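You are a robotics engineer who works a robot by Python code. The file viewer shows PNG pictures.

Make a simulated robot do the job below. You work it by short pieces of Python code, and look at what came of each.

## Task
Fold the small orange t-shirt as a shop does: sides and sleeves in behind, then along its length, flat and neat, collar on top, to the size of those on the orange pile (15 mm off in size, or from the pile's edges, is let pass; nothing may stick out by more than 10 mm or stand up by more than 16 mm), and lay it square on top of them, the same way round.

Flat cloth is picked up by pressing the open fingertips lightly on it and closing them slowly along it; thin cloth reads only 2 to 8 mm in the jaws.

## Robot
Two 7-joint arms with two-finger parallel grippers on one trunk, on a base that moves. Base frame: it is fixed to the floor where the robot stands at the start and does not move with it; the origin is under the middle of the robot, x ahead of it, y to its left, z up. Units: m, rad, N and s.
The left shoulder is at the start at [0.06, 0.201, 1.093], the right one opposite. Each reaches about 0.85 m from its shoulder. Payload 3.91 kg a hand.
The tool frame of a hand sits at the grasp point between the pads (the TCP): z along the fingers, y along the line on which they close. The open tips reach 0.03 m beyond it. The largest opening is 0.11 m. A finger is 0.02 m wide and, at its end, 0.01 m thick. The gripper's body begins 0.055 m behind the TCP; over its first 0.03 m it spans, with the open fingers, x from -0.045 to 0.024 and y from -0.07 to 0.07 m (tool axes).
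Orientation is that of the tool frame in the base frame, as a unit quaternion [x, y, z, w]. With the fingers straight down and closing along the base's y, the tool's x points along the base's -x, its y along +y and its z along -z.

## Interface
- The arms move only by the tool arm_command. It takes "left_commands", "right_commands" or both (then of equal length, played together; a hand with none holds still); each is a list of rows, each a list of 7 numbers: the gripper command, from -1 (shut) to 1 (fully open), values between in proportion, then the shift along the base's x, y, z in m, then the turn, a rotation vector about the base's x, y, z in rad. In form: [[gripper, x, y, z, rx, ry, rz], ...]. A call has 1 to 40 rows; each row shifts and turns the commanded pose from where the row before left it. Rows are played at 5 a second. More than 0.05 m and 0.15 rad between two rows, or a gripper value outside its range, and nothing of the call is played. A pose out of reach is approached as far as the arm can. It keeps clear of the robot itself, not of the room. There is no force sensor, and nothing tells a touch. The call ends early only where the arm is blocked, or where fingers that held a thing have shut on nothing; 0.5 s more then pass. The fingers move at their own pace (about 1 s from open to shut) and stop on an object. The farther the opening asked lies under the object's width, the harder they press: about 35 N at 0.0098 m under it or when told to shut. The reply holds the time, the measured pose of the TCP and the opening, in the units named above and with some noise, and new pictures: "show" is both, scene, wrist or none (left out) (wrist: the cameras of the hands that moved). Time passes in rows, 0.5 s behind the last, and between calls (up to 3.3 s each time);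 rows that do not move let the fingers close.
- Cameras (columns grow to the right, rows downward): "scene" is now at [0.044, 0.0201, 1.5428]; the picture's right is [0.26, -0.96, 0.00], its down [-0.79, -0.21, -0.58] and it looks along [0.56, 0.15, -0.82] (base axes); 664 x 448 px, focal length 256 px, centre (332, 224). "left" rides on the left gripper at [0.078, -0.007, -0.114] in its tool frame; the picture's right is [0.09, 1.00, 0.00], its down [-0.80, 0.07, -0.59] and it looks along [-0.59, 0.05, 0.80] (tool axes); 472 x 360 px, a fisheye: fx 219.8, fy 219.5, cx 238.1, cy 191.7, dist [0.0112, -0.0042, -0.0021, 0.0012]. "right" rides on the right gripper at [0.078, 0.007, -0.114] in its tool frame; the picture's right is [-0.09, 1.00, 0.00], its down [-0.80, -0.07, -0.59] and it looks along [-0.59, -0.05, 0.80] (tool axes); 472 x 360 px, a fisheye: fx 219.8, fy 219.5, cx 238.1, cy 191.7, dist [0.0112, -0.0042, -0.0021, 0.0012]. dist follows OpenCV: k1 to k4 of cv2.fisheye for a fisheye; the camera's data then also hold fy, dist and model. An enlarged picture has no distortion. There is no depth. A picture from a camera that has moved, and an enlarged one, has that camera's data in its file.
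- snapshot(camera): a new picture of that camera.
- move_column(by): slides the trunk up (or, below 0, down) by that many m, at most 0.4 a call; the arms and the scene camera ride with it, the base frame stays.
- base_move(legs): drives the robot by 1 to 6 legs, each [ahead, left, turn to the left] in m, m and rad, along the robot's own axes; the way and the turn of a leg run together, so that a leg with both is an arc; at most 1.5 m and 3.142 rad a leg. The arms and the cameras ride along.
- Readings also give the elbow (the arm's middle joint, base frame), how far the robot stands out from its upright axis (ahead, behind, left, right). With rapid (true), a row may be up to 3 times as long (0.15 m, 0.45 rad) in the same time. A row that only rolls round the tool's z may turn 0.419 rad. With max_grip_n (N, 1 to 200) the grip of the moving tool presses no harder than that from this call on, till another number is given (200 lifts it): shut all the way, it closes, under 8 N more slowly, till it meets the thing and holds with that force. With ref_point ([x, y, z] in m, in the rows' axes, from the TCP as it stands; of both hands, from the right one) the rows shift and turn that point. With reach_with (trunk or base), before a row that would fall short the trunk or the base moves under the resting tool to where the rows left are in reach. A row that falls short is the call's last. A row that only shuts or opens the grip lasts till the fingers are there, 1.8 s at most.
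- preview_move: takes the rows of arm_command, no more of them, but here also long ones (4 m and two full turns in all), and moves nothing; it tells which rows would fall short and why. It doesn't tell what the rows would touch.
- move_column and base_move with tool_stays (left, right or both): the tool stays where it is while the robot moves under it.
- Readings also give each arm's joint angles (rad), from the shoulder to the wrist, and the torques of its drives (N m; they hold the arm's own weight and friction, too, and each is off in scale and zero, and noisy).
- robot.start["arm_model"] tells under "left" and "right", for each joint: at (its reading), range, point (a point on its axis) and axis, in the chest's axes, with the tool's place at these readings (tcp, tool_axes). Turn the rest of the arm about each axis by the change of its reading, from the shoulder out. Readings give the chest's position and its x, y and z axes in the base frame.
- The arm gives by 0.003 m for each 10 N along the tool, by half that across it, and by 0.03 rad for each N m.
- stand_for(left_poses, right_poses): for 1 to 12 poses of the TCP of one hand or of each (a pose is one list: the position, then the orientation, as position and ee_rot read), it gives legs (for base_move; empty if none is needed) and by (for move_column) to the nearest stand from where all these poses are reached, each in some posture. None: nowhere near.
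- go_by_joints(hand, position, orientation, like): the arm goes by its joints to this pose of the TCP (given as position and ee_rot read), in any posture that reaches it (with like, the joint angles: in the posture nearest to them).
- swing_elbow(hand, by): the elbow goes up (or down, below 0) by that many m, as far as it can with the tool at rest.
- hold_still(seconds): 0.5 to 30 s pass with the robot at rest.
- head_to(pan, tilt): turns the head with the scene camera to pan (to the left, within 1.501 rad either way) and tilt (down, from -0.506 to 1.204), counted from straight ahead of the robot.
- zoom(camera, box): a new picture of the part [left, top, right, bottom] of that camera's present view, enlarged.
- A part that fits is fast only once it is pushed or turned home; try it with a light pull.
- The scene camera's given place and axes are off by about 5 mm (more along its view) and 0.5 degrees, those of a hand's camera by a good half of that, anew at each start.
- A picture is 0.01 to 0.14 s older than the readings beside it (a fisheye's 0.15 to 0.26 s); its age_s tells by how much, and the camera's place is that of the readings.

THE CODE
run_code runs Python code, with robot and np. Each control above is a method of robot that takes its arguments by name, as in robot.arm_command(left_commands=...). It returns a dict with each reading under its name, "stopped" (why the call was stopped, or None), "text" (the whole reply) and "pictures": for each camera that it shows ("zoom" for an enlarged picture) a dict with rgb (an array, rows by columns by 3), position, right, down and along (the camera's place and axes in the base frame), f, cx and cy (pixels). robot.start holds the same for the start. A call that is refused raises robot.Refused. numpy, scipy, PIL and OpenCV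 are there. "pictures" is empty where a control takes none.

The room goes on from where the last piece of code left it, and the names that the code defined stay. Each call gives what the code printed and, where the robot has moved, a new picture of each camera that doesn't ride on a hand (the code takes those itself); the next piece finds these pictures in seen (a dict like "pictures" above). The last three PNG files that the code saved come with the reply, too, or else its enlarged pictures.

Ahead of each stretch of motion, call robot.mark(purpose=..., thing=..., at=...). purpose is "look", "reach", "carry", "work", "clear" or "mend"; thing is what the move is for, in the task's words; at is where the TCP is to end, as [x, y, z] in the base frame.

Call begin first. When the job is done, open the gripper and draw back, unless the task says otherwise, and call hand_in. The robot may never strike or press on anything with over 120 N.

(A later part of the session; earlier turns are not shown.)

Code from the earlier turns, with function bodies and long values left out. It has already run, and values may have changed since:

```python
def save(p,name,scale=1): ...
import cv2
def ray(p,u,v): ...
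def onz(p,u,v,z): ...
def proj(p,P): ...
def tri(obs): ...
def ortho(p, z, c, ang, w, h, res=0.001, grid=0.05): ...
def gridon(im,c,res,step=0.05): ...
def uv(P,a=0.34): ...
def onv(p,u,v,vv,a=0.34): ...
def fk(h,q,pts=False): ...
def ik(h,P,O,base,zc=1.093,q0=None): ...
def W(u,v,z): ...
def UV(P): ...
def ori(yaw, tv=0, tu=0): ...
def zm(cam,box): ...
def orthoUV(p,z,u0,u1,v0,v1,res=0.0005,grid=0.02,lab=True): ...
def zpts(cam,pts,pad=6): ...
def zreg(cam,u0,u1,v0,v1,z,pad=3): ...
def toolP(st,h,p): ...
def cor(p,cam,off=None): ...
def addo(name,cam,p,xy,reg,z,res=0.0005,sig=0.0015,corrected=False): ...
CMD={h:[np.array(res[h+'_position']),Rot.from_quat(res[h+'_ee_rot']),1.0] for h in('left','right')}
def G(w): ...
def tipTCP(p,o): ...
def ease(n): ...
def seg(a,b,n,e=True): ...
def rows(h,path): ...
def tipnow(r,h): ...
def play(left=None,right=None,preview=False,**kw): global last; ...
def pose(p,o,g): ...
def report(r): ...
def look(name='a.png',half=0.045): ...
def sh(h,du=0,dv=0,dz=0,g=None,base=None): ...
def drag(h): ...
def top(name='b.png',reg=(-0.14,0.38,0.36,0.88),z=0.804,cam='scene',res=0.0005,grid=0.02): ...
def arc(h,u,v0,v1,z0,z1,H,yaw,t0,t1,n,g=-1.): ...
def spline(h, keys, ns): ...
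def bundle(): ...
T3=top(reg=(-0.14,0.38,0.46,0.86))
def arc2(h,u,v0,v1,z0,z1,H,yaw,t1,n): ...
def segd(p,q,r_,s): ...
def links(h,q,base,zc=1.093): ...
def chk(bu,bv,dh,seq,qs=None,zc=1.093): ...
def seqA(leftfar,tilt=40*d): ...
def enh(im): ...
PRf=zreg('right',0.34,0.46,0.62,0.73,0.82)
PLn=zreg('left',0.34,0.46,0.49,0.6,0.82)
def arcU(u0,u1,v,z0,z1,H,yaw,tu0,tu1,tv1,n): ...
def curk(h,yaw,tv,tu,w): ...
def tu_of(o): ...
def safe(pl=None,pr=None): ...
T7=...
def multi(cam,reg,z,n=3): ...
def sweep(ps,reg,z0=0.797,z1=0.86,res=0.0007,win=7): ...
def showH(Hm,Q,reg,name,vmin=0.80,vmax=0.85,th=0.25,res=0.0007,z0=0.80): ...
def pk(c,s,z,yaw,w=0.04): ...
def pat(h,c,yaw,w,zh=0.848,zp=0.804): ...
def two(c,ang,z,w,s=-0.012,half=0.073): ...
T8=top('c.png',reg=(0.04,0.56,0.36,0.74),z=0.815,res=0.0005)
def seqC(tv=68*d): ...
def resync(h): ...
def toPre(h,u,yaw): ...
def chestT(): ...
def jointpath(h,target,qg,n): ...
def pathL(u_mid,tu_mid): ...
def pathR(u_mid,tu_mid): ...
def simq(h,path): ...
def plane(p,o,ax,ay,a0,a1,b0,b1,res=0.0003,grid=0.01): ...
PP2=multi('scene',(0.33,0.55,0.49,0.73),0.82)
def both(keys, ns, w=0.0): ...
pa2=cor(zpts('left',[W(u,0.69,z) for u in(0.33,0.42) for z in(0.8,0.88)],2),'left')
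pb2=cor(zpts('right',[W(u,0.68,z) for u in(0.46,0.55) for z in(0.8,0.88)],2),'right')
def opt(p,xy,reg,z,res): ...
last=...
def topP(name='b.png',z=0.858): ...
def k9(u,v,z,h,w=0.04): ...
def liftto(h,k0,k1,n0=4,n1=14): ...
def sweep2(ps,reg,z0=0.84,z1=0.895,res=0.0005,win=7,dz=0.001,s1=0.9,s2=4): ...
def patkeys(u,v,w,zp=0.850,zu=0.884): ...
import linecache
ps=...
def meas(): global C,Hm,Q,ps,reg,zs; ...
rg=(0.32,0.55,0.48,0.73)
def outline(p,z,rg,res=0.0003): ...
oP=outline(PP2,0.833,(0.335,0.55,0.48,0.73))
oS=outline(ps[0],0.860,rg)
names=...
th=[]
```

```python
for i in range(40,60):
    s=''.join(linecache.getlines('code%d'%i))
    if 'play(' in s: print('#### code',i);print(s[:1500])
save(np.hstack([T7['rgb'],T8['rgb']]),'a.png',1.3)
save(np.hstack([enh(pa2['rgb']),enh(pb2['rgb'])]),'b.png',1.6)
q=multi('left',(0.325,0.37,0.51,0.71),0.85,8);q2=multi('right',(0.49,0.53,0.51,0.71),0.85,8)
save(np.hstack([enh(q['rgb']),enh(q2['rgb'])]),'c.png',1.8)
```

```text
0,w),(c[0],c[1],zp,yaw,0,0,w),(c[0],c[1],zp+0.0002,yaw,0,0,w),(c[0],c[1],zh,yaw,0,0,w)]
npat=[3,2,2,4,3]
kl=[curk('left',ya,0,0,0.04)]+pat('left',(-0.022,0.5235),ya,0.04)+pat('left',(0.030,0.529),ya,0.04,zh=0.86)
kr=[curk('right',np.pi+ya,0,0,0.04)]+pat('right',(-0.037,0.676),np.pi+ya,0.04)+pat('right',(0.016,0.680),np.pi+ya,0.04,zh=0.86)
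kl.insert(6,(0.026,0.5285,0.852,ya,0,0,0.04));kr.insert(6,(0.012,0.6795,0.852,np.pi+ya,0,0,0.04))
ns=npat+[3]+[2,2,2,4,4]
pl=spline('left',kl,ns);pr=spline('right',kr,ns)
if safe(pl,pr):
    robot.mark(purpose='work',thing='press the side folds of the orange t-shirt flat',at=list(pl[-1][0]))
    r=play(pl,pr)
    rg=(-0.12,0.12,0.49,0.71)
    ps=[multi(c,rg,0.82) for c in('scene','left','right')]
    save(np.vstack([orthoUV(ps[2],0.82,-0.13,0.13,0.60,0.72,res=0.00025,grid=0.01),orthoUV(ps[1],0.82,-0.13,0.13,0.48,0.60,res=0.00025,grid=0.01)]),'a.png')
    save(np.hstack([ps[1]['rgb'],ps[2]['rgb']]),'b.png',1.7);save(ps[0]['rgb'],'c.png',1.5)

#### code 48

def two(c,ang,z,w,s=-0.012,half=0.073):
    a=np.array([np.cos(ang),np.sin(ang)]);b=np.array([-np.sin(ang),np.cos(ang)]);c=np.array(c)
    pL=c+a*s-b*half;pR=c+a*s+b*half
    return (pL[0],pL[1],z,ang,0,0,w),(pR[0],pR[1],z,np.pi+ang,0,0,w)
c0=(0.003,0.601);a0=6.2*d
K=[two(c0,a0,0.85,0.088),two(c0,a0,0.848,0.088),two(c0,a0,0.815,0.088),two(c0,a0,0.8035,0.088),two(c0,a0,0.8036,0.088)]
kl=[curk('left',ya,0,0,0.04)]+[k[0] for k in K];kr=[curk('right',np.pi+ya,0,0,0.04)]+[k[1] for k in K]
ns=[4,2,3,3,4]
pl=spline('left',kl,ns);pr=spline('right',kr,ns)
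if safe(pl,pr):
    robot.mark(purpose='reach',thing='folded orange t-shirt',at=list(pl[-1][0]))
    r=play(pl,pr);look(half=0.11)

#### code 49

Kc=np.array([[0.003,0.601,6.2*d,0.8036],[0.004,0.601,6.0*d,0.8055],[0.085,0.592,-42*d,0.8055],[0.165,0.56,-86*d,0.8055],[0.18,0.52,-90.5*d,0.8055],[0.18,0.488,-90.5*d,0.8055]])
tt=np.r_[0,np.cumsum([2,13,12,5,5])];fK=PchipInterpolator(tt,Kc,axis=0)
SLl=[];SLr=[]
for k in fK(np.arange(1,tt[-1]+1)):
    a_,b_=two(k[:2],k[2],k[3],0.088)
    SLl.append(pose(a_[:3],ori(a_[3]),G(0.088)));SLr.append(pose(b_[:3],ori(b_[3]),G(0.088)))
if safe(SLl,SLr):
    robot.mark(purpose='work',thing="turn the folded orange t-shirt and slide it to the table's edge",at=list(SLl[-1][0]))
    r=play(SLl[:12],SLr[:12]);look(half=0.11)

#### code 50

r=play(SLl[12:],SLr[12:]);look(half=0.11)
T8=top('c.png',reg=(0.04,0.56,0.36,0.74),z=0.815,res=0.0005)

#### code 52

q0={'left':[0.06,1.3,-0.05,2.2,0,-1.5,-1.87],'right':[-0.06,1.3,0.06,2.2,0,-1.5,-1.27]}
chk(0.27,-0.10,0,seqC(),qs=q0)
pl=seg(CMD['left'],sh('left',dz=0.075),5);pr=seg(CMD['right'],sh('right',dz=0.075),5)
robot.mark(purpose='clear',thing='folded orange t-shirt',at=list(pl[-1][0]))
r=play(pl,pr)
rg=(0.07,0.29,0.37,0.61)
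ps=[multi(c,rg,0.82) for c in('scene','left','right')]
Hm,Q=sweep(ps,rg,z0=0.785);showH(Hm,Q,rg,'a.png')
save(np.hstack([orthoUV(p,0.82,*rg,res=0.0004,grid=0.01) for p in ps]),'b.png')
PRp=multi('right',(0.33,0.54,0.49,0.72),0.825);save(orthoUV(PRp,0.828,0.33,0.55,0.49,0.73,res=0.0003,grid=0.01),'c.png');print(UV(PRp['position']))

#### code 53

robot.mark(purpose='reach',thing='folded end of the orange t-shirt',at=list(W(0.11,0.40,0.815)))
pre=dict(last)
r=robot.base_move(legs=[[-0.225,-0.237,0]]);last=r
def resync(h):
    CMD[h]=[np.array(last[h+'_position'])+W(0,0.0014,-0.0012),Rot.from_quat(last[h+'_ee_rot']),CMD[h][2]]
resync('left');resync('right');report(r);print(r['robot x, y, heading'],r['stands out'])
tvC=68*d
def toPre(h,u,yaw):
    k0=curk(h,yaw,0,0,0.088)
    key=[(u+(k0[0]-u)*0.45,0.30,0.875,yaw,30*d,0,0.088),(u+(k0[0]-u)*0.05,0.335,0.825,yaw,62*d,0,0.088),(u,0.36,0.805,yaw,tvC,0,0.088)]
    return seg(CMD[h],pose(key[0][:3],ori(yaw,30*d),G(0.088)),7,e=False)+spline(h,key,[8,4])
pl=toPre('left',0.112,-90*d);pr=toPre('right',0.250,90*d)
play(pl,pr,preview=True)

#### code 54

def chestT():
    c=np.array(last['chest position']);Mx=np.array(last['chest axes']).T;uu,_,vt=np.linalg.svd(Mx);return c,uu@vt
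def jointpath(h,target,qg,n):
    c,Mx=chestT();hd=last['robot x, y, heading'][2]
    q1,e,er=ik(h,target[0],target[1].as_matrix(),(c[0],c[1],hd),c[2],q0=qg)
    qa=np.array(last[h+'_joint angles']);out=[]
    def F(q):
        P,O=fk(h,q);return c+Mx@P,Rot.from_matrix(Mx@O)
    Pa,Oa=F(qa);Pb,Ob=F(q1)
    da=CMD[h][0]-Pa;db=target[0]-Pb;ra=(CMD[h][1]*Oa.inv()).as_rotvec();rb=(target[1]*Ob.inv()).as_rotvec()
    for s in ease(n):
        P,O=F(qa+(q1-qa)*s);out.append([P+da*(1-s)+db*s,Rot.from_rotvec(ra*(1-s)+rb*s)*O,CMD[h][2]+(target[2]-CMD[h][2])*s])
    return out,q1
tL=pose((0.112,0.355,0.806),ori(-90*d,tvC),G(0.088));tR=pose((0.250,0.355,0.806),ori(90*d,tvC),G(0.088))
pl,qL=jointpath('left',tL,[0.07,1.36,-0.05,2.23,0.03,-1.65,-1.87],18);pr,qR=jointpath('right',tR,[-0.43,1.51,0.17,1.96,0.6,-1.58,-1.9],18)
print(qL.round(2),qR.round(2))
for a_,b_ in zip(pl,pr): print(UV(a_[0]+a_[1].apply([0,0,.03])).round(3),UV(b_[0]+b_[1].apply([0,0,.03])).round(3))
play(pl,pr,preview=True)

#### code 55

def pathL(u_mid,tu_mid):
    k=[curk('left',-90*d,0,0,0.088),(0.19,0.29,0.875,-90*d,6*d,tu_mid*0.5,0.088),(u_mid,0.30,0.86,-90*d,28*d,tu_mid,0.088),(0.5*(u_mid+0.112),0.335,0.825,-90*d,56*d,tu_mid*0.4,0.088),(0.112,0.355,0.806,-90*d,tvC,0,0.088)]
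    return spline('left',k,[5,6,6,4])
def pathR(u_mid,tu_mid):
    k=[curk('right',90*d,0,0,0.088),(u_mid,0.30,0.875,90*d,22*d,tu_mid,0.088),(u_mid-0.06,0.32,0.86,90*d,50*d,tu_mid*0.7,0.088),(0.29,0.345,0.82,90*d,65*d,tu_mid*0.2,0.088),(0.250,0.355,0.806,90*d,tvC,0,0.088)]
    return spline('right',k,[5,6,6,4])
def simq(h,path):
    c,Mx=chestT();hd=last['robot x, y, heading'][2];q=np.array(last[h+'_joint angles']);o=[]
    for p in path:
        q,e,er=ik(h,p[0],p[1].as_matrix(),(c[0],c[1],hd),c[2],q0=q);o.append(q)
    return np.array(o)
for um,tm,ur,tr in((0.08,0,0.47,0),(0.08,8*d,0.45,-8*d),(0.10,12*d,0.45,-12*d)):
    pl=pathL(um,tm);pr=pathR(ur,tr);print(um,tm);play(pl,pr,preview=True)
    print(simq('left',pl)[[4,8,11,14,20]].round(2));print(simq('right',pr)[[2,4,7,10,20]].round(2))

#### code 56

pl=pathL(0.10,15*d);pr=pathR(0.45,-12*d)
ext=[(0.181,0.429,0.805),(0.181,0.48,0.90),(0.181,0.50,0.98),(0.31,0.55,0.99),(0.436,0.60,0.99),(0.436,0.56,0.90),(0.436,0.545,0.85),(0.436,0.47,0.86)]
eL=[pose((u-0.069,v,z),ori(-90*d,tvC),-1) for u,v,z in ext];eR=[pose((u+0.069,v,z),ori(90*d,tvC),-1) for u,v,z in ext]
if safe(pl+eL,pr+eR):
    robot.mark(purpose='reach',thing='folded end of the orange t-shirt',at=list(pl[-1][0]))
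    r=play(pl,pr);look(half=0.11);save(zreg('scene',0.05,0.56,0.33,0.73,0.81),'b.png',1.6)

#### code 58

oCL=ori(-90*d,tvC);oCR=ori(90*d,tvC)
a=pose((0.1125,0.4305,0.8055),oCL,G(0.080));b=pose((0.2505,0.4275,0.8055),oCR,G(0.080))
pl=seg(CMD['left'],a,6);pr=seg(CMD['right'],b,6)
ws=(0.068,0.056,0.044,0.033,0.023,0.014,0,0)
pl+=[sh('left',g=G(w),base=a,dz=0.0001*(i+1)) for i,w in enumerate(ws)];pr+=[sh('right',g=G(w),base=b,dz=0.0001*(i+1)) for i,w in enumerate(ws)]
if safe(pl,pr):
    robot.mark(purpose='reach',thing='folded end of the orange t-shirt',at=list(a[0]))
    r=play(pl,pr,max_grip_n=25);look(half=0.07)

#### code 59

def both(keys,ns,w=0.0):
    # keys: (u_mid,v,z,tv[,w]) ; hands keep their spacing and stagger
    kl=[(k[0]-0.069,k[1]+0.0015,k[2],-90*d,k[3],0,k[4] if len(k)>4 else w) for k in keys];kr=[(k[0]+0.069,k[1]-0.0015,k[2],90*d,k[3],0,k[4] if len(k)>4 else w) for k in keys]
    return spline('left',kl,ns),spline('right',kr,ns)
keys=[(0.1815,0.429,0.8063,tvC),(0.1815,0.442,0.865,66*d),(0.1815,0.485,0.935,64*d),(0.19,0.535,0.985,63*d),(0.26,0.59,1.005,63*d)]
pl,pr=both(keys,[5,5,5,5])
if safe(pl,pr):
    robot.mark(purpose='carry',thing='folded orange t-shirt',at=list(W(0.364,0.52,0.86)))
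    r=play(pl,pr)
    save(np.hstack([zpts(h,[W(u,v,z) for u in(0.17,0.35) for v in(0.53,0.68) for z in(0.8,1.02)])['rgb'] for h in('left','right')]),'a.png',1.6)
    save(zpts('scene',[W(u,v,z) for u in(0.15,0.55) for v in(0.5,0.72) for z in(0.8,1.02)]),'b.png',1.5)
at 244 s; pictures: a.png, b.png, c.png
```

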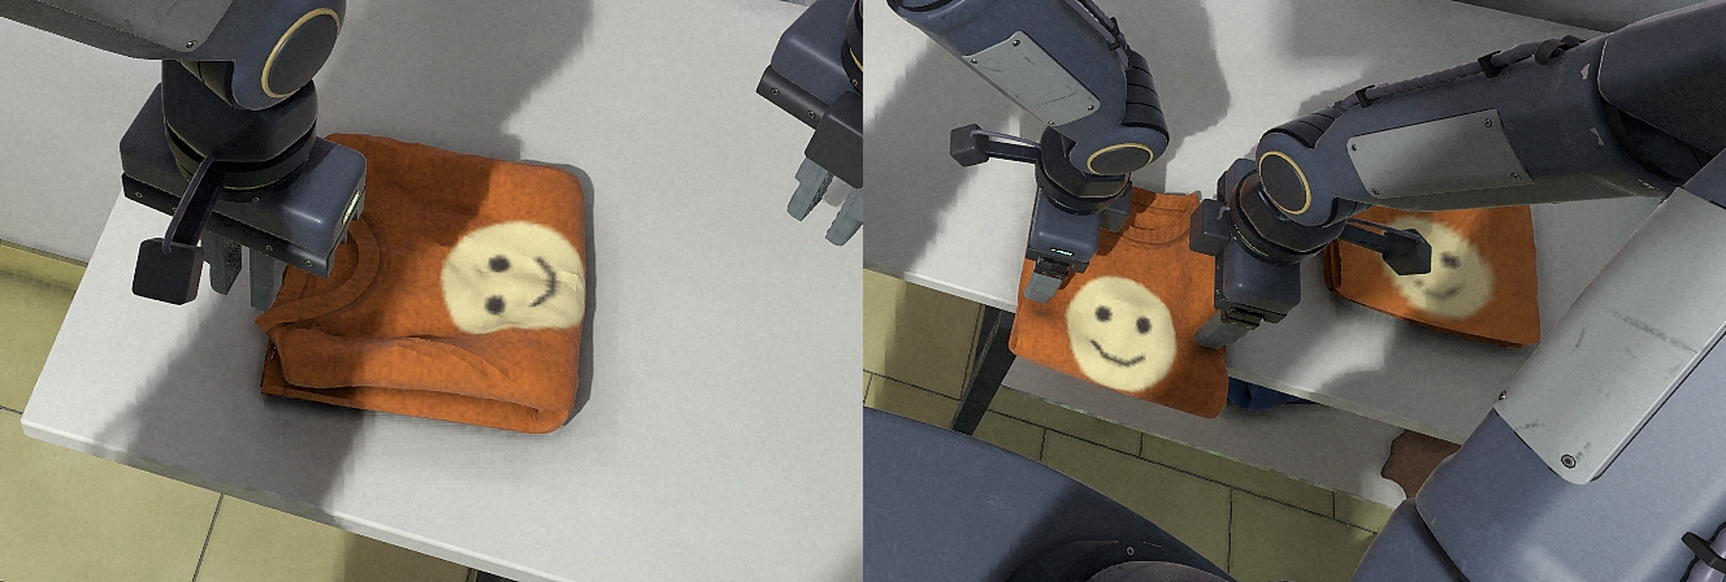

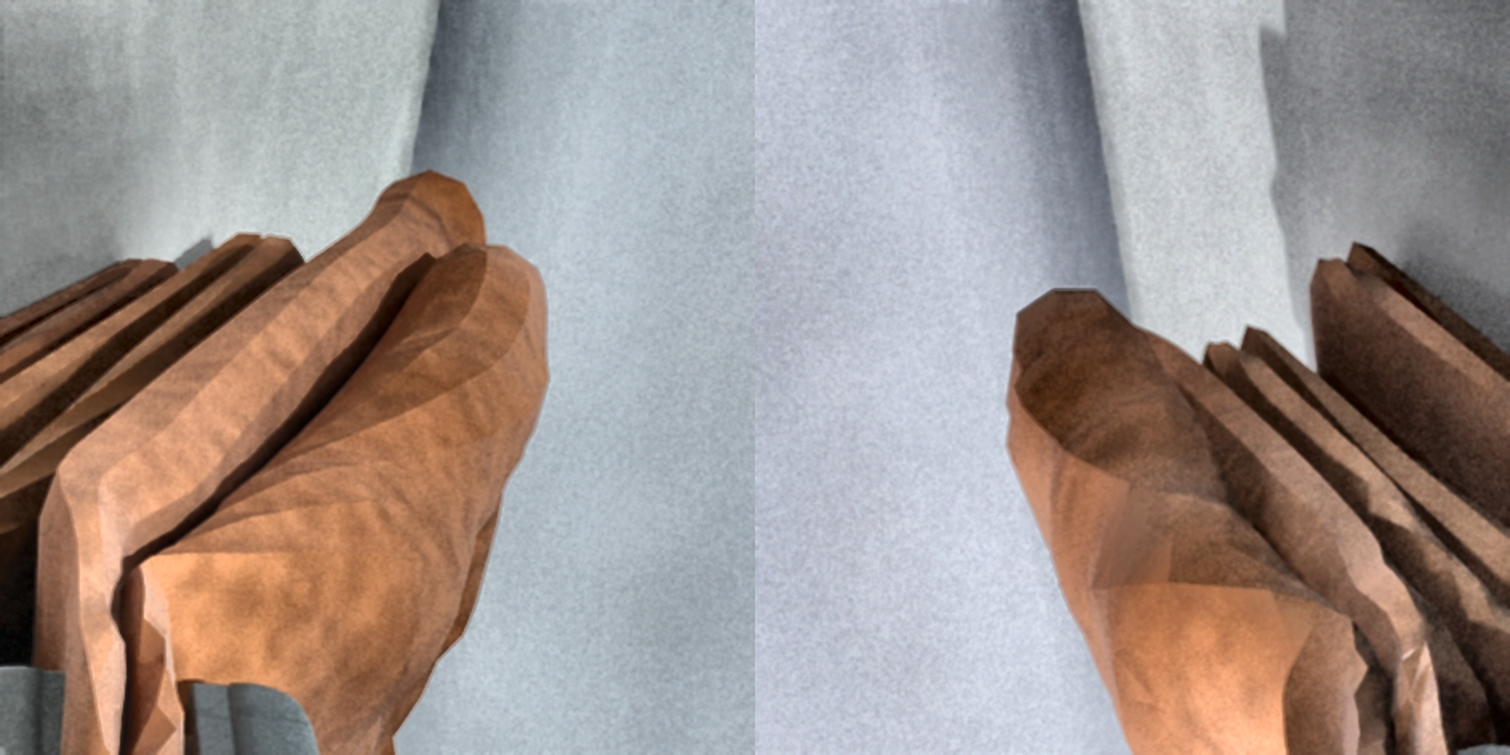

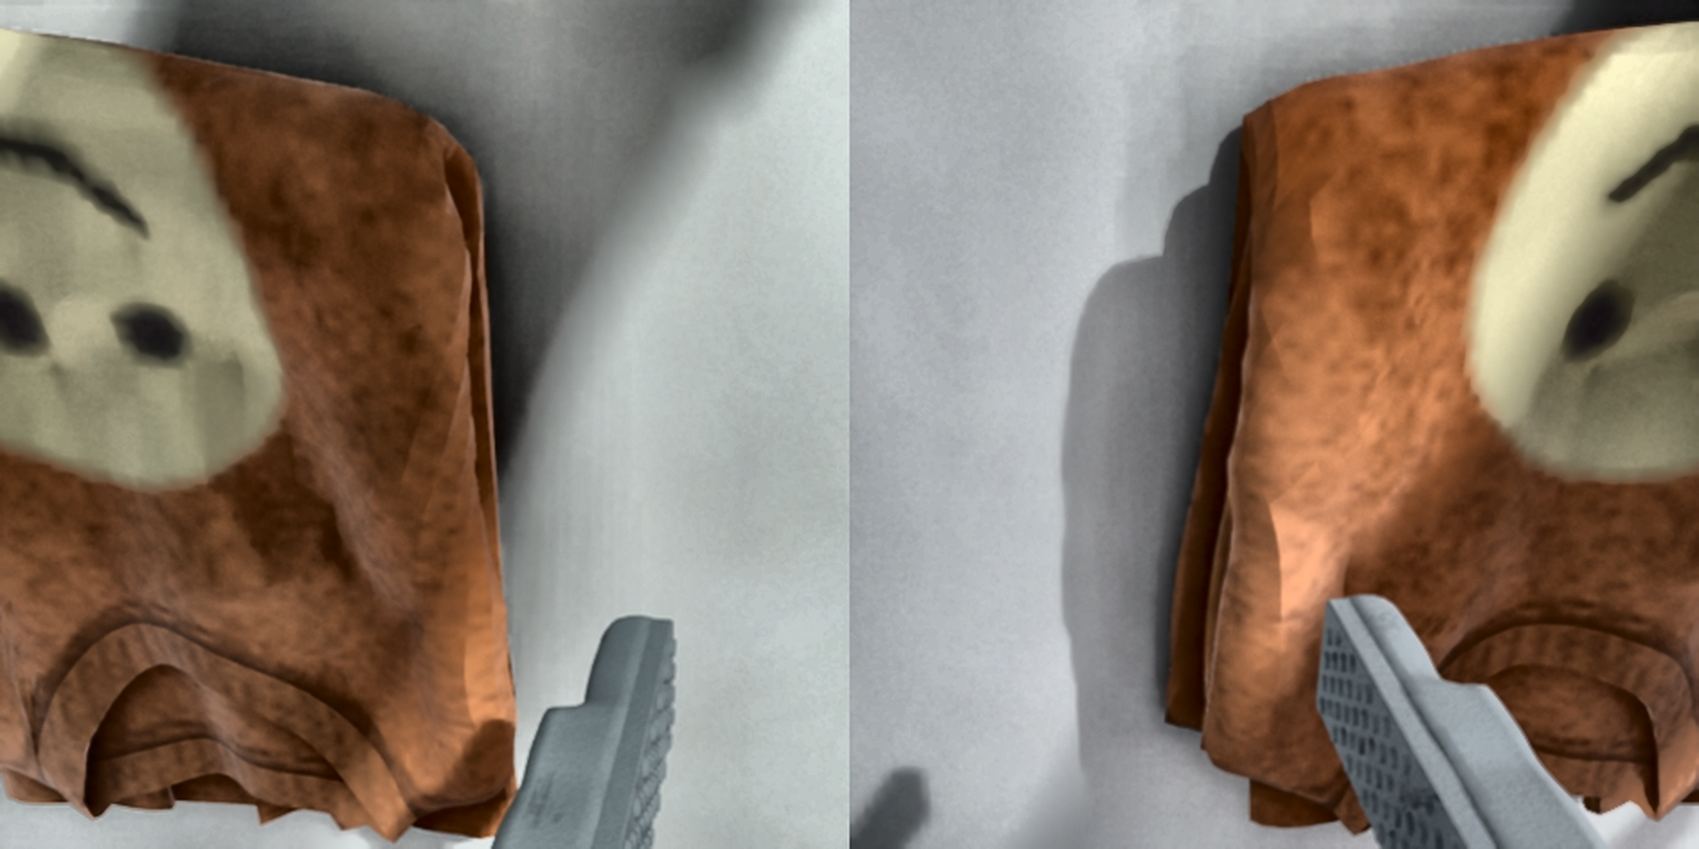

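```python
robot.mark(purpose='work',thing='press the folded orange t-shirt flat',at=list(W(0.426,0.545,0.8745)))
K=lambda u,v,z,w:(u,v,z,0,0,0,w)
keys=[K(0.565,0.59,0.95,0.0975),K(0.438,0.588,0.912,0.11),K(0.425,0.588,0.884,0.11),K(0.425,0.588,0.8455,0.11),K(0.425,0.588,0.8455,0.11),K(0.426,0.588,0.8455,0.103),K(0.426,0.588,0.8455,0.103),K(0.426,0.588,0.886,0.103),K(0.425,0.546,0.886,0.11),K(0.425,0.546,0.8455,0.11)]
ns=[7,3,5,1,3,3,5,4,5]
pr=spline('right',keys,ns);print(len(pr))
k2=[K(0.425,0.546,0.8455,0.11),K(0.425,0.546,0.8455,0.11),K(0.426,0.546,0.8455,0.105),K(0.426,0.546,0.8455,0.105),K(0.426,0.546,0.89,0.105),K(0.565,0.59,0.95,0.105)]
pr2=spline('right',k2,[1,3,2,5,8])
if safe(None,pr):
    play(None,pr)
    if not last['stopped'] and safe(None,pr2):
        play(None,pr2[:6])
        robot.mark(purpose='clear',thing='folded orange t-shirt',at=list(pr2[-1][0]))
        play(None,pr2[6:]);meas()
```

```text
36
every row is in reach
t 252.1 stopped None
left tip [0.2607 0.5871 0.956 ] err mm [ 0.7 -2.9  1. ] rot 0.001 open 0.0441 q [-0.738, 0.799, -0.567, 1.574, 0.075, 0.962, 0.255] tau [-6.0, -10.07, -0.87, -3.73, 0.02, 0.04, -0.01] elb [0.2  0.34 1.37]
right tip [0.425  0.5449 0.85  ] err mm [ 0.  -1.3  4.5] rot 0.006 open 0.1099 q [-0.555, 0.864, -0.421, 1.827, -0.047, 0.581, 0.295] tau [-3.95, -12.23, 0.6, -3.45, 0.28, -0.11, 0.03] elb [0.47 0.38 1.34]
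chest [0.323 0.1   1.092]
every row is in reach
t 253.8 stopped None
left tip [0.2603 0.5874 0.956 ] err mm [ 0.3 -2.6  1. ] rot 0.001 open 0.0441 q [-0.738, 0.799, -0.567, 1.573, 0.075, 0.963, 0.255] tau [-6.64, -10.64, -1.0, -3.46, -0.03, -0.02, 0.03] elb [0.2  0.34 1.37]
right tip [0.4255 0.5456 0.8497] err mm [-0.5 -0.4  4.2] rot 0.002 open 0.1044 q [-0.548, 0.864, -0.417, 1.822, -0.045, 0.588, 0.29] tau [-3.27, -12.85, -0.12, -2.4, -0.05, -0.06, -0.01] elb [0.47 0.38 1.34]
chest [0.323 0.1   1.092]
t 256.9 stopped None
left tip [0.2609 0.5875 0.956 ] err mm [ 0.9 -2.5  1. ] rot 0.001 open 0.0441 q [-0.74, 0.798, -0.567, 1.574, 0.075, 0.963, 0.255] tau [-6.82, -10.42, -1.2, -3.55, -0.05, 0.02, 0.07] elb [0.19 0.34 1.37]
right tip [0.5659 0.5891 0.9509] err mm [ 1.  -0.9  0.9] rot 0.003 open 0.105 q [-0.325, 0.6, -0.473, 1.648, -0.11, 0.923, -0.01] tau [-5.14, -14.92, 0.18, -6.72, -0.07, -0.11, 0.05] elb [0.56 0.34 1.38]
chest [0.323 0.1   1.092]
at 257 s; pictures: scene, b.png, c.png, a.png
```

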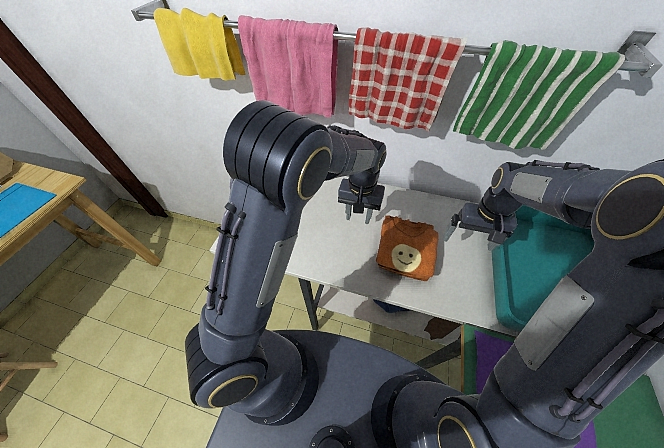

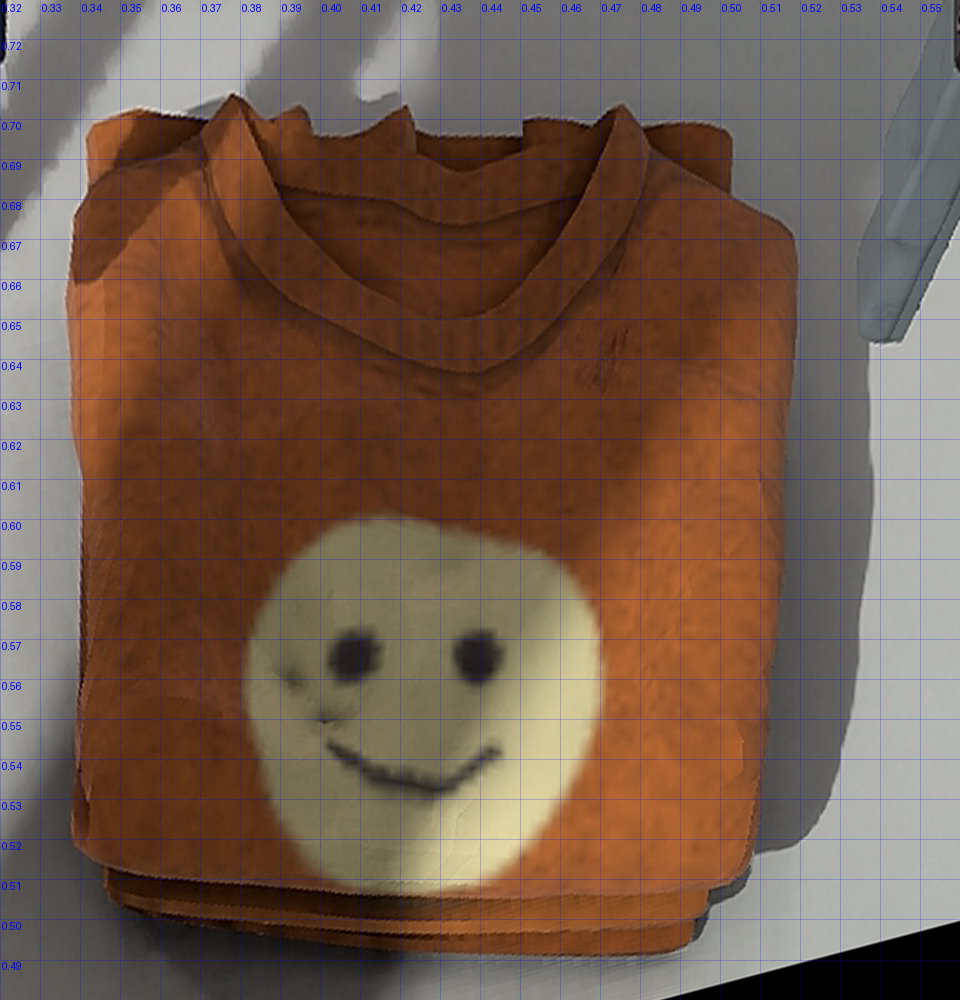

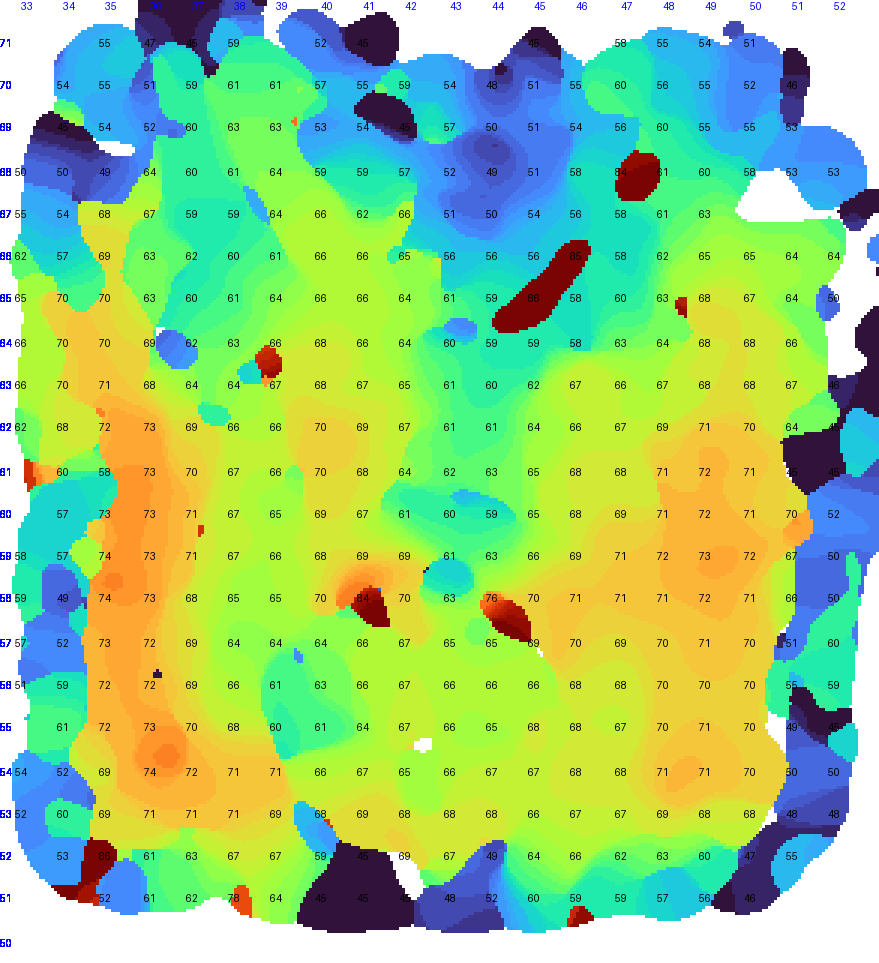

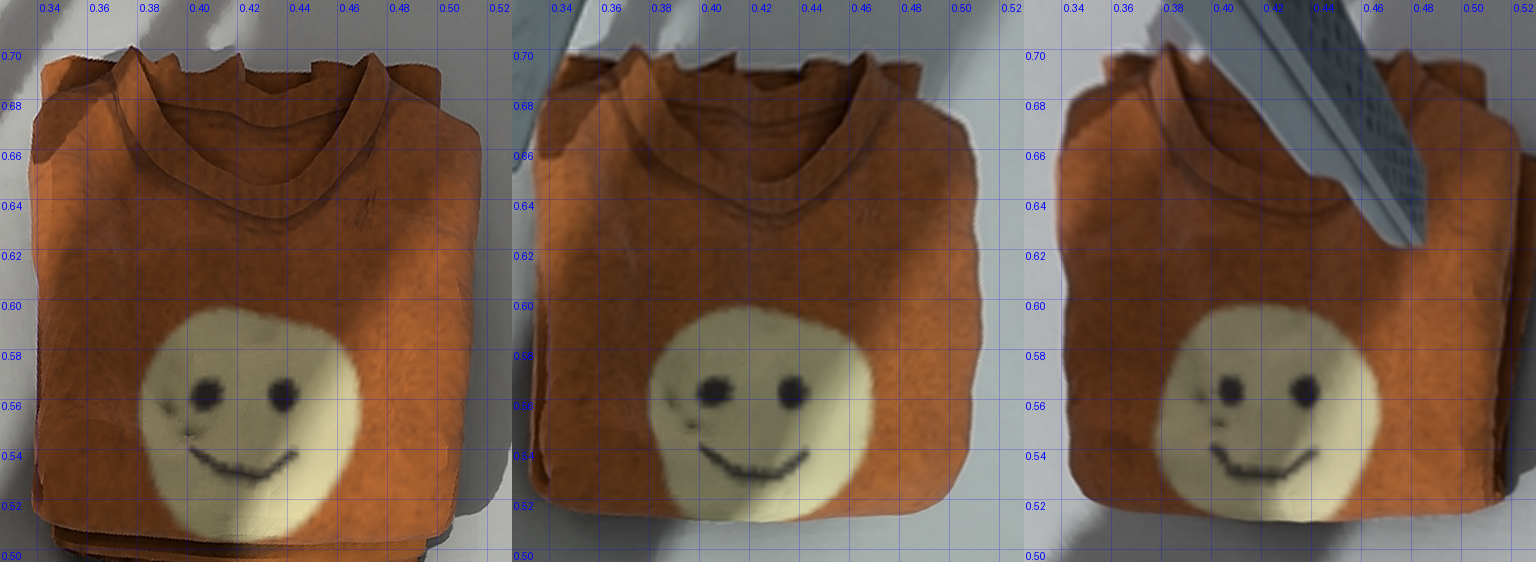

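```python
ref0=ps[0]
robot.mark(purpose='mend',thing='top half of the folded orange t-shirt',at=list(W(0.426,0.622,0.8875)))
keys=[K(0.565,0.59,0.95,0.105),K(0.438,0.612,0.912,0.11),K(0.426,0.613,0.884,0.11),K(0.426,0.613,0.858,0.11)]
pr=spline('right',keys,[7,3,5])
def snap2():
    rg=(0.32,0.54,0.48,0.73)
    return [multi(c,rg,0.86,4) for c in('scene','left')]
if safe(None,pr):
    play(None,pr);A0=snap2()
    pr=seg(CMD['right'],sh('right',dv=0.008),6);play(None,pr);A1=snap2()
    rg=(0.32,0.54,0.48,0.73)
    save(np.hstack([orthoUV(p,0.86,*rg,res=0.0003,grid=0.01) for p in(A0[0],A1[0])]),'a.png')
    save(np.hstack([orthoUV(p,0.86,*rg,res=0.0003,grid=0.01) for p in(A0[1],A1[1])]),'b.png')
```

```text
every row is in reach
t 260.1 stopped None
left tip [0.2605 0.5876 0.9559] err mm [ 0.5 -2.4  0.9] rot 0.002 open 0.0441 q [-0.74, 0.798, -0.567, 1.574, 0.075, 0.962, 0.255] tau [-6.71, -10.41, -1.06, -3.61, -0.04, 0.02, 0.04] elb [0.19 0.34 1.37]
right tip [0.4266 0.6119 0.859 ] err mm [ 0.6 -1.   1. ] rot 0.005 open 0.109 q [-0.478, 0.946, -0.407, 1.553, -0.024, 0.763, 0.232] tau [-5.71, -19.34, 0.22, -5.8, 0.04, -0.07, -0.02] elb [0.47 0.4  1.32]
chest [0.323 0.1   1.092]
t 261.7 stopped None
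left tip [0.2605 0.5875 0.9559] err mm [ 0.5 -2.5  0.9] rot 0.002 open 0.0441 q [-0.74, 0.798, -0.567, 1.574, 0.075, 0.962, 0.255] tau [-6.69, -10.43, -1.07, -3.53, -0.03, 0.01, 0.05] elb [0.19 0.34 1.37]
right tip [0.4266 0.6202 0.8591] err mm [ 0.6 -0.6  1.1] rot 0.005 open 0.109 q [-0.468, 0.96, -0.403, 1.518, -0.023, 0.782, 0.229] tau [-6.04, -20.25, 0.07, -5.85, 0.02, 0.0, -0.02] elb [0.48 0.4  1.32]
chest [0.323 0.1   1.092]
at 263 s; pictures: scene, a.png, b.png
```

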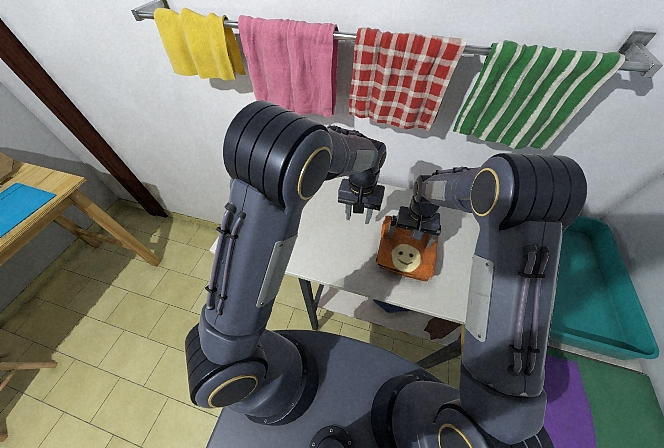

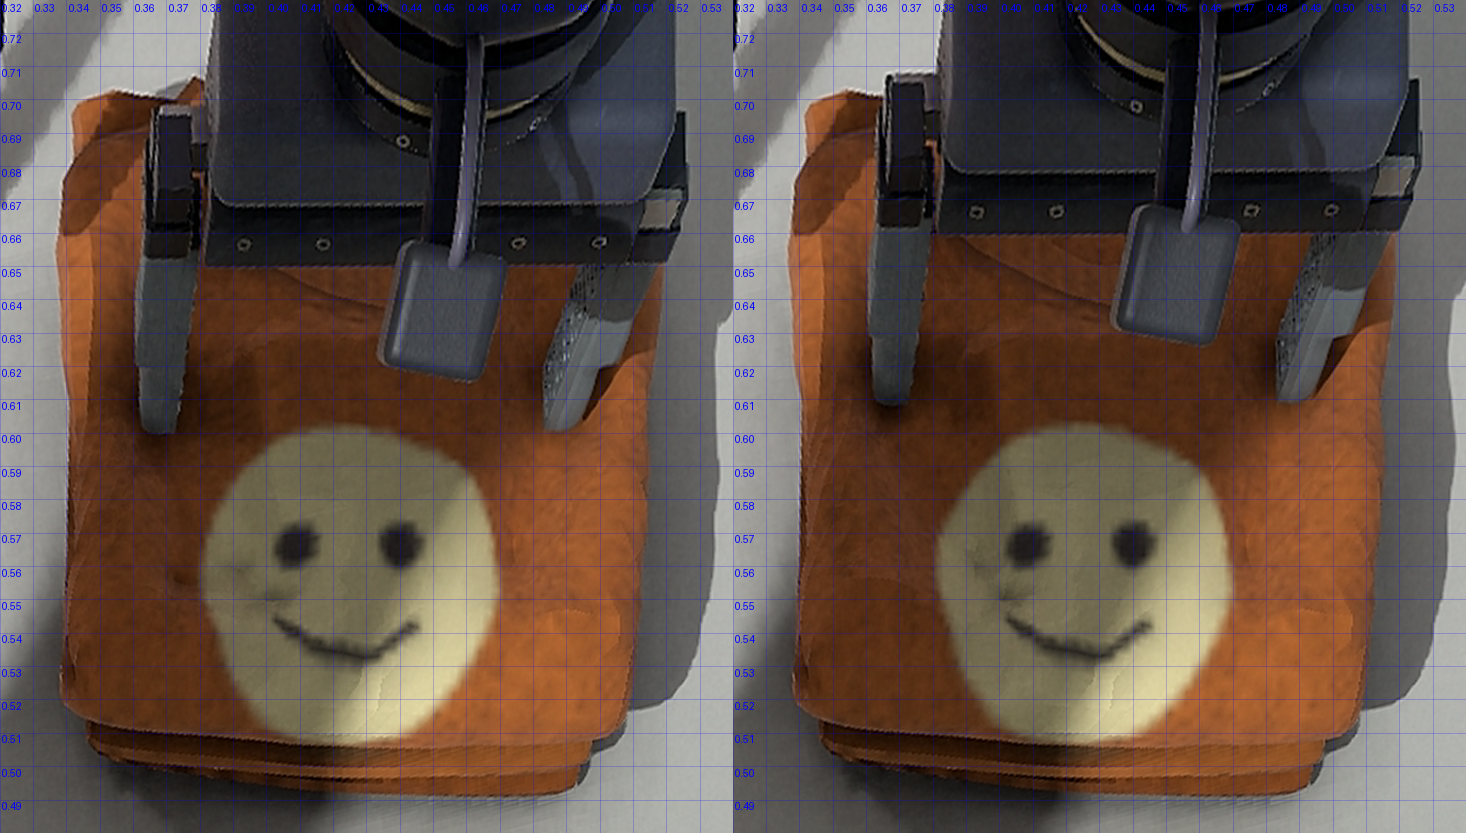

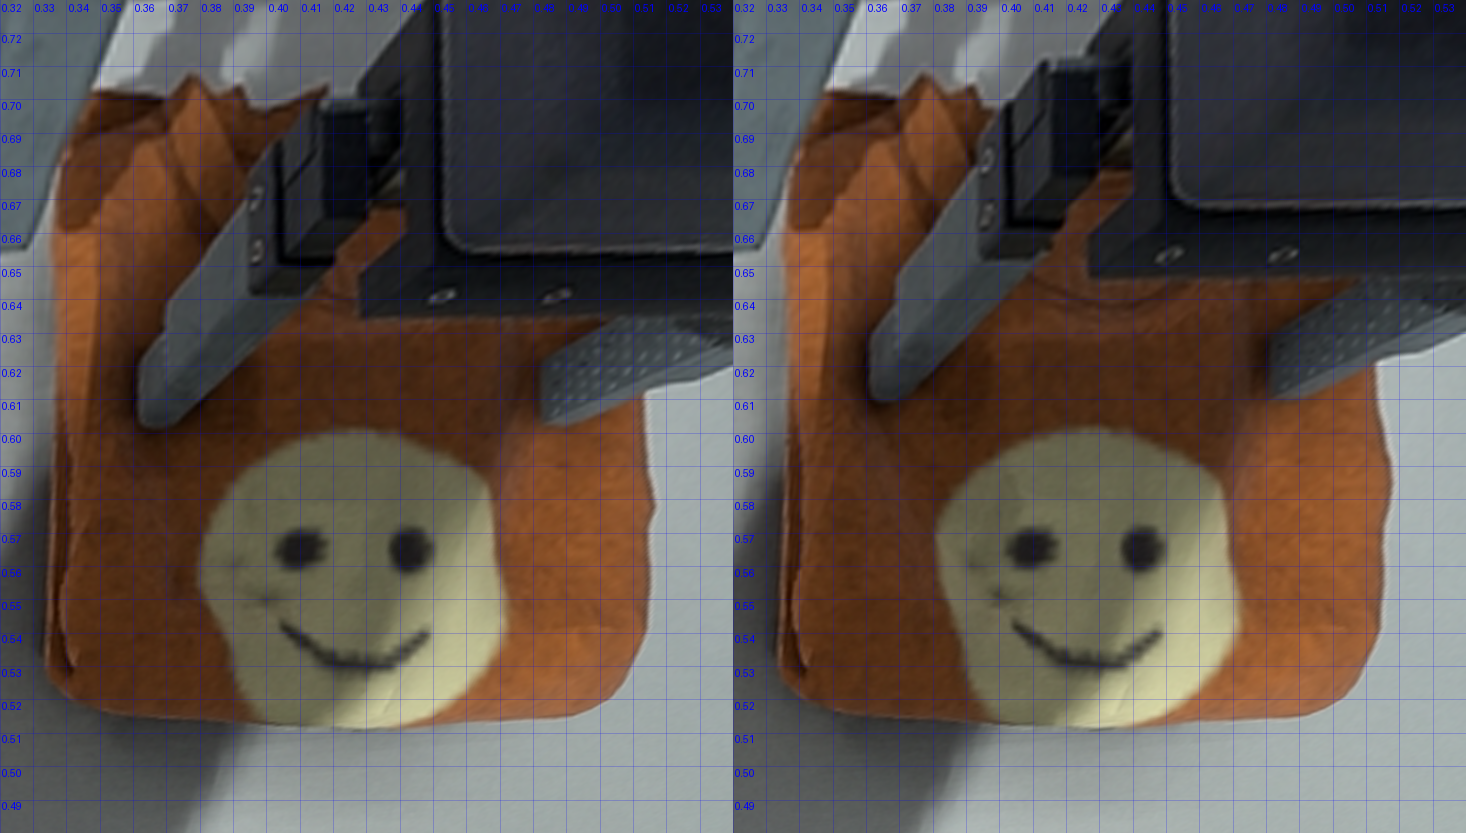

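```python
def cmp(Aa,Ab):
    rg=(0.32,0.54,0.48,0.73)
    save(np.hstack([orthoUV(p,0.86,*rg,res=0.0003,grid=0.01) for p in(Aa[0],Ab[0])]),'a.png')
    save(np.hstack([orthoUV(p,0.86,*rg,res=0.0003,grid=0.01) for p in(Aa[1],Ab[1])]),'b.png')
    for nm,box,ci in(('face',(0.395,0.455,0.525,0.58),0),('pile L corner',(0.34,0.37,0.492,0.508),0),('pile R corner',(0.475,0.505,0.486,0.502),0),('hem L',(0.335,0.358,0.695,0.71),0),('shoulder L',(0.333,0.352,0.665,0.691),0),('collar L',(0.365,0.385,0.69,0.712),1),('nose',(0.38,0.47,0.503,0.52),1)):
        t=cv2.cvtColor(orthoUV(Aa[ci],0.86,*box,res=0.0002,grid=0),cv2.COLOR_RGB2GRAY);m=0.016
        s=cv2.cvtColor(orthoUV(Ab[ci],0.86,box[0]-0.004,box[1]+0.004,box[2]-0.004,box[3]+m,res=0.0002,grid=0),cv2.COLOR_RGB2GRAY)
        r=cv2.matchTemplate(s,t,cv2.TM_CCOEFF_NORMED);y,x=np.unravel_index(r.argmax(),r.shape)
        print(nm,'du %.1f dv %.1f q %.2f'%(x*0.2-4,m*1000-y*0.2,r.max()))
a=sh('right',dv=0.001,dz=-0.004);pr=seg(CMD['right'],a,2)+seg(a,sh('right',dv=0.006,base=a),5)
play(None,pr);A2=snap2();cmp(A1,A2)
```

```text
t 264.9 stopped None
left tip [0.2605 0.5875 0.9559] err mm [ 0.5 -2.5  0.9] rot 0.002 open 0.0441 q [-0.74, 0.798, -0.567, 1.574, 0.075, 0.962, 0.255] tau [-6.63, -10.45, -1.05, -3.46, -0.04, 0.0, 0.03] elb [0.19 0.34 1.37]
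right tip [0.4263 0.6274 0.8554] err mm [ 0.3 -0.4  1.4] rot 0.005 open 0.109 q [-0.454, 0.981, -0.4, 1.485, -0.021, 0.791, 0.223] tau [-6.19, -19.12, 0.09, -6.18, 0.03, -0.03, 0.05] elb [0.47 0.41 1.31]
chest [0.323 0.1   1.092]
face du 0.2 dv 1.0 q 0.98
pile L corner du 0.0 dv 0.0 q 0.99
pile R corner du 0.0 dv 0.0 q 1.00
hem L du 0.0 dv -0.2 q 0.99
shoulder L du 0.0 dv -0.2 q 1.00
collar L du 0.0 dv 0.4 q 0.99
nose du 0.2 dv 0.4 q 0.99
at 265 s; pictures: scene, a.png, b.png
```

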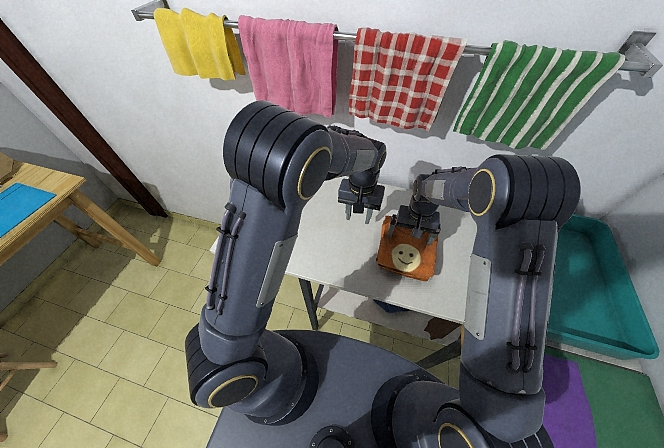

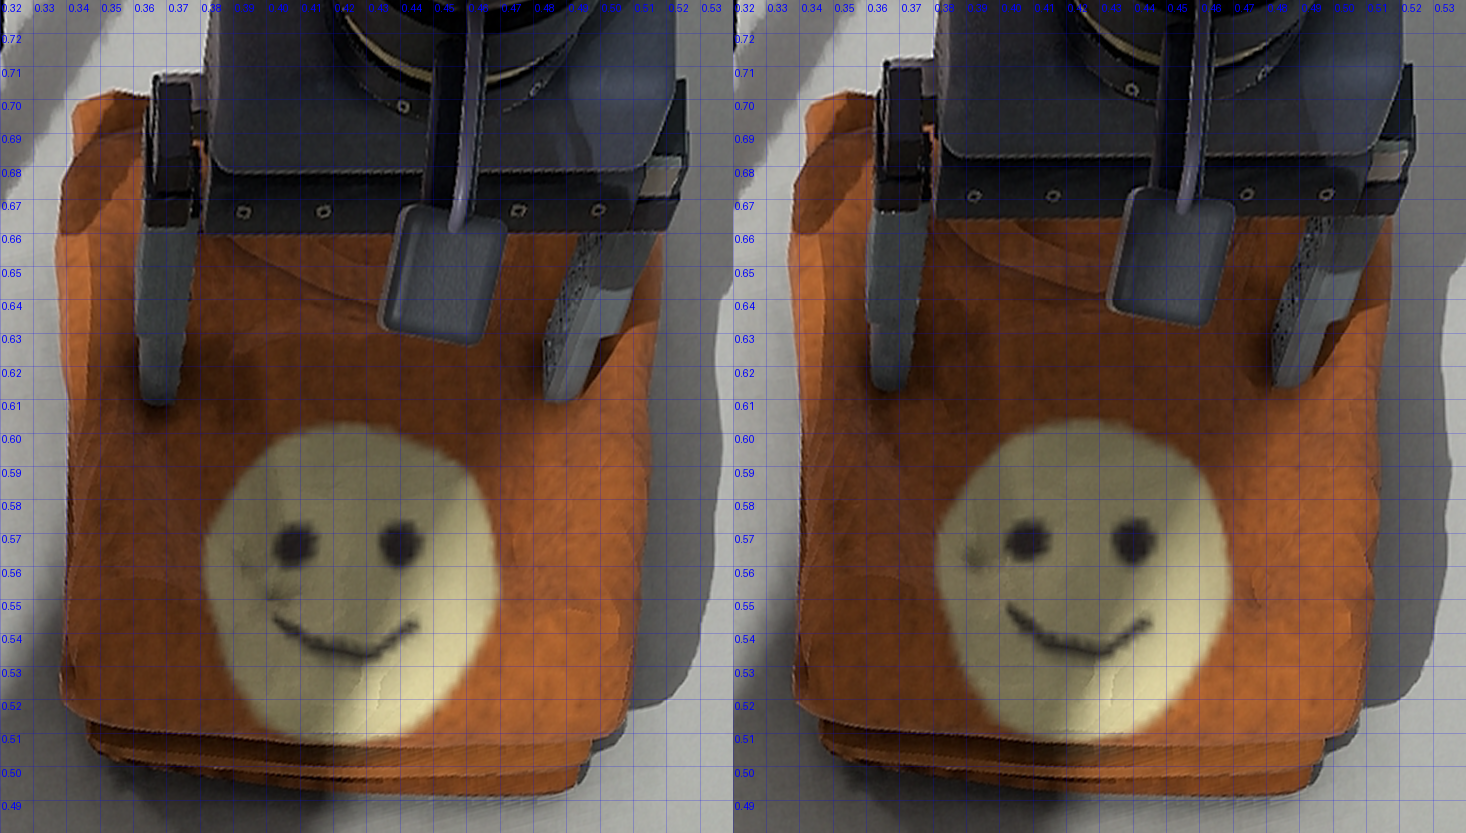

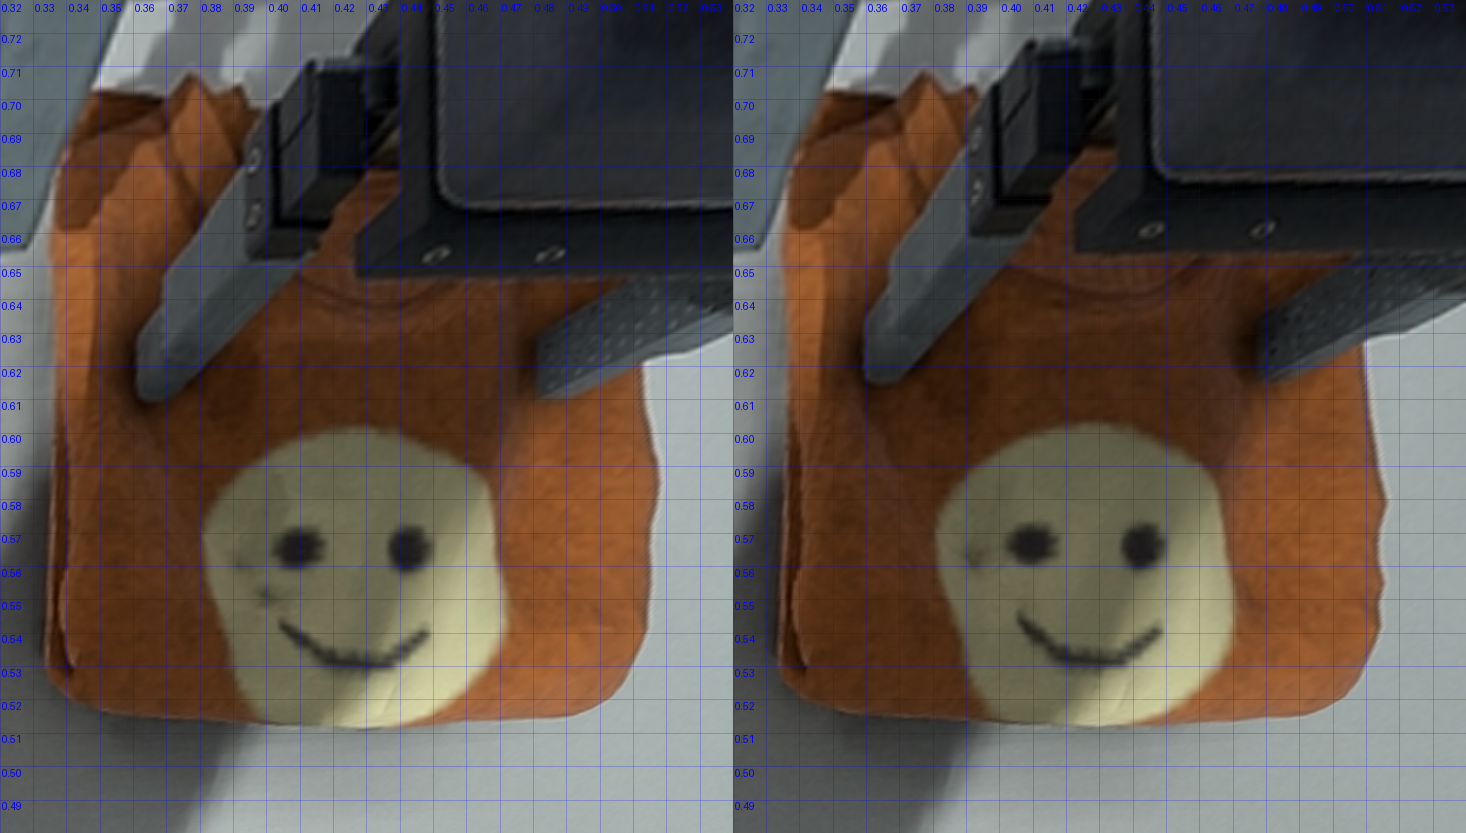

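```python
a=sh('right',dv=0.001,dz=-0.0025);pr=seg(CMD['right'],a,2)+seg(a,sh('right',dv=0.006,base=a),5)
play(None,pr);A3=snap2();cmp(A2,A3)
```

```text
t 266.8 stopped None
left tip [0.2606 0.5874 0.9559] err mm [ 0.6 -2.5  0.9] rot 0.002 open 0.0441 q [-0.74, 0.798, -0.567, 1.574, 0.075, 0.962, 0.255] tau [-6.59, -10.62, -0.97, -3.56, -0.03, 0.01, 0.04] elb [0.19 0.34 1.37]
right tip [0.426  0.6341 0.8528] err mm [-0.1 -0.7  1.3] rot 0.005 open 0.109 q [-0.443, 1.0, -0.396, 1.454, -0.019, 0.805, 0.22] tau [-5.79, -19.53, 0.16, -6.3, 0.05, -0.17, -0.01] elb [0.47 0.41 1.31]
chest [0.323 0.1   1.092]
face du -0.2 dv 2.0 q 0.99
pile L corner du 0.0 dv 1.4 q 0.93
pile R corner du -0.2 dv 1.0 q 0.99
hem L du 0.4 dv 1.6 q 0.98
shoulder L du 0.4 dv 1.8 q 0.99
collar L du 0.2 dv 1.4 q 0.98
nose du -0.4 dv 1.8 q 0.99
at 267 s; pictures: scene, a.png, b.png
```

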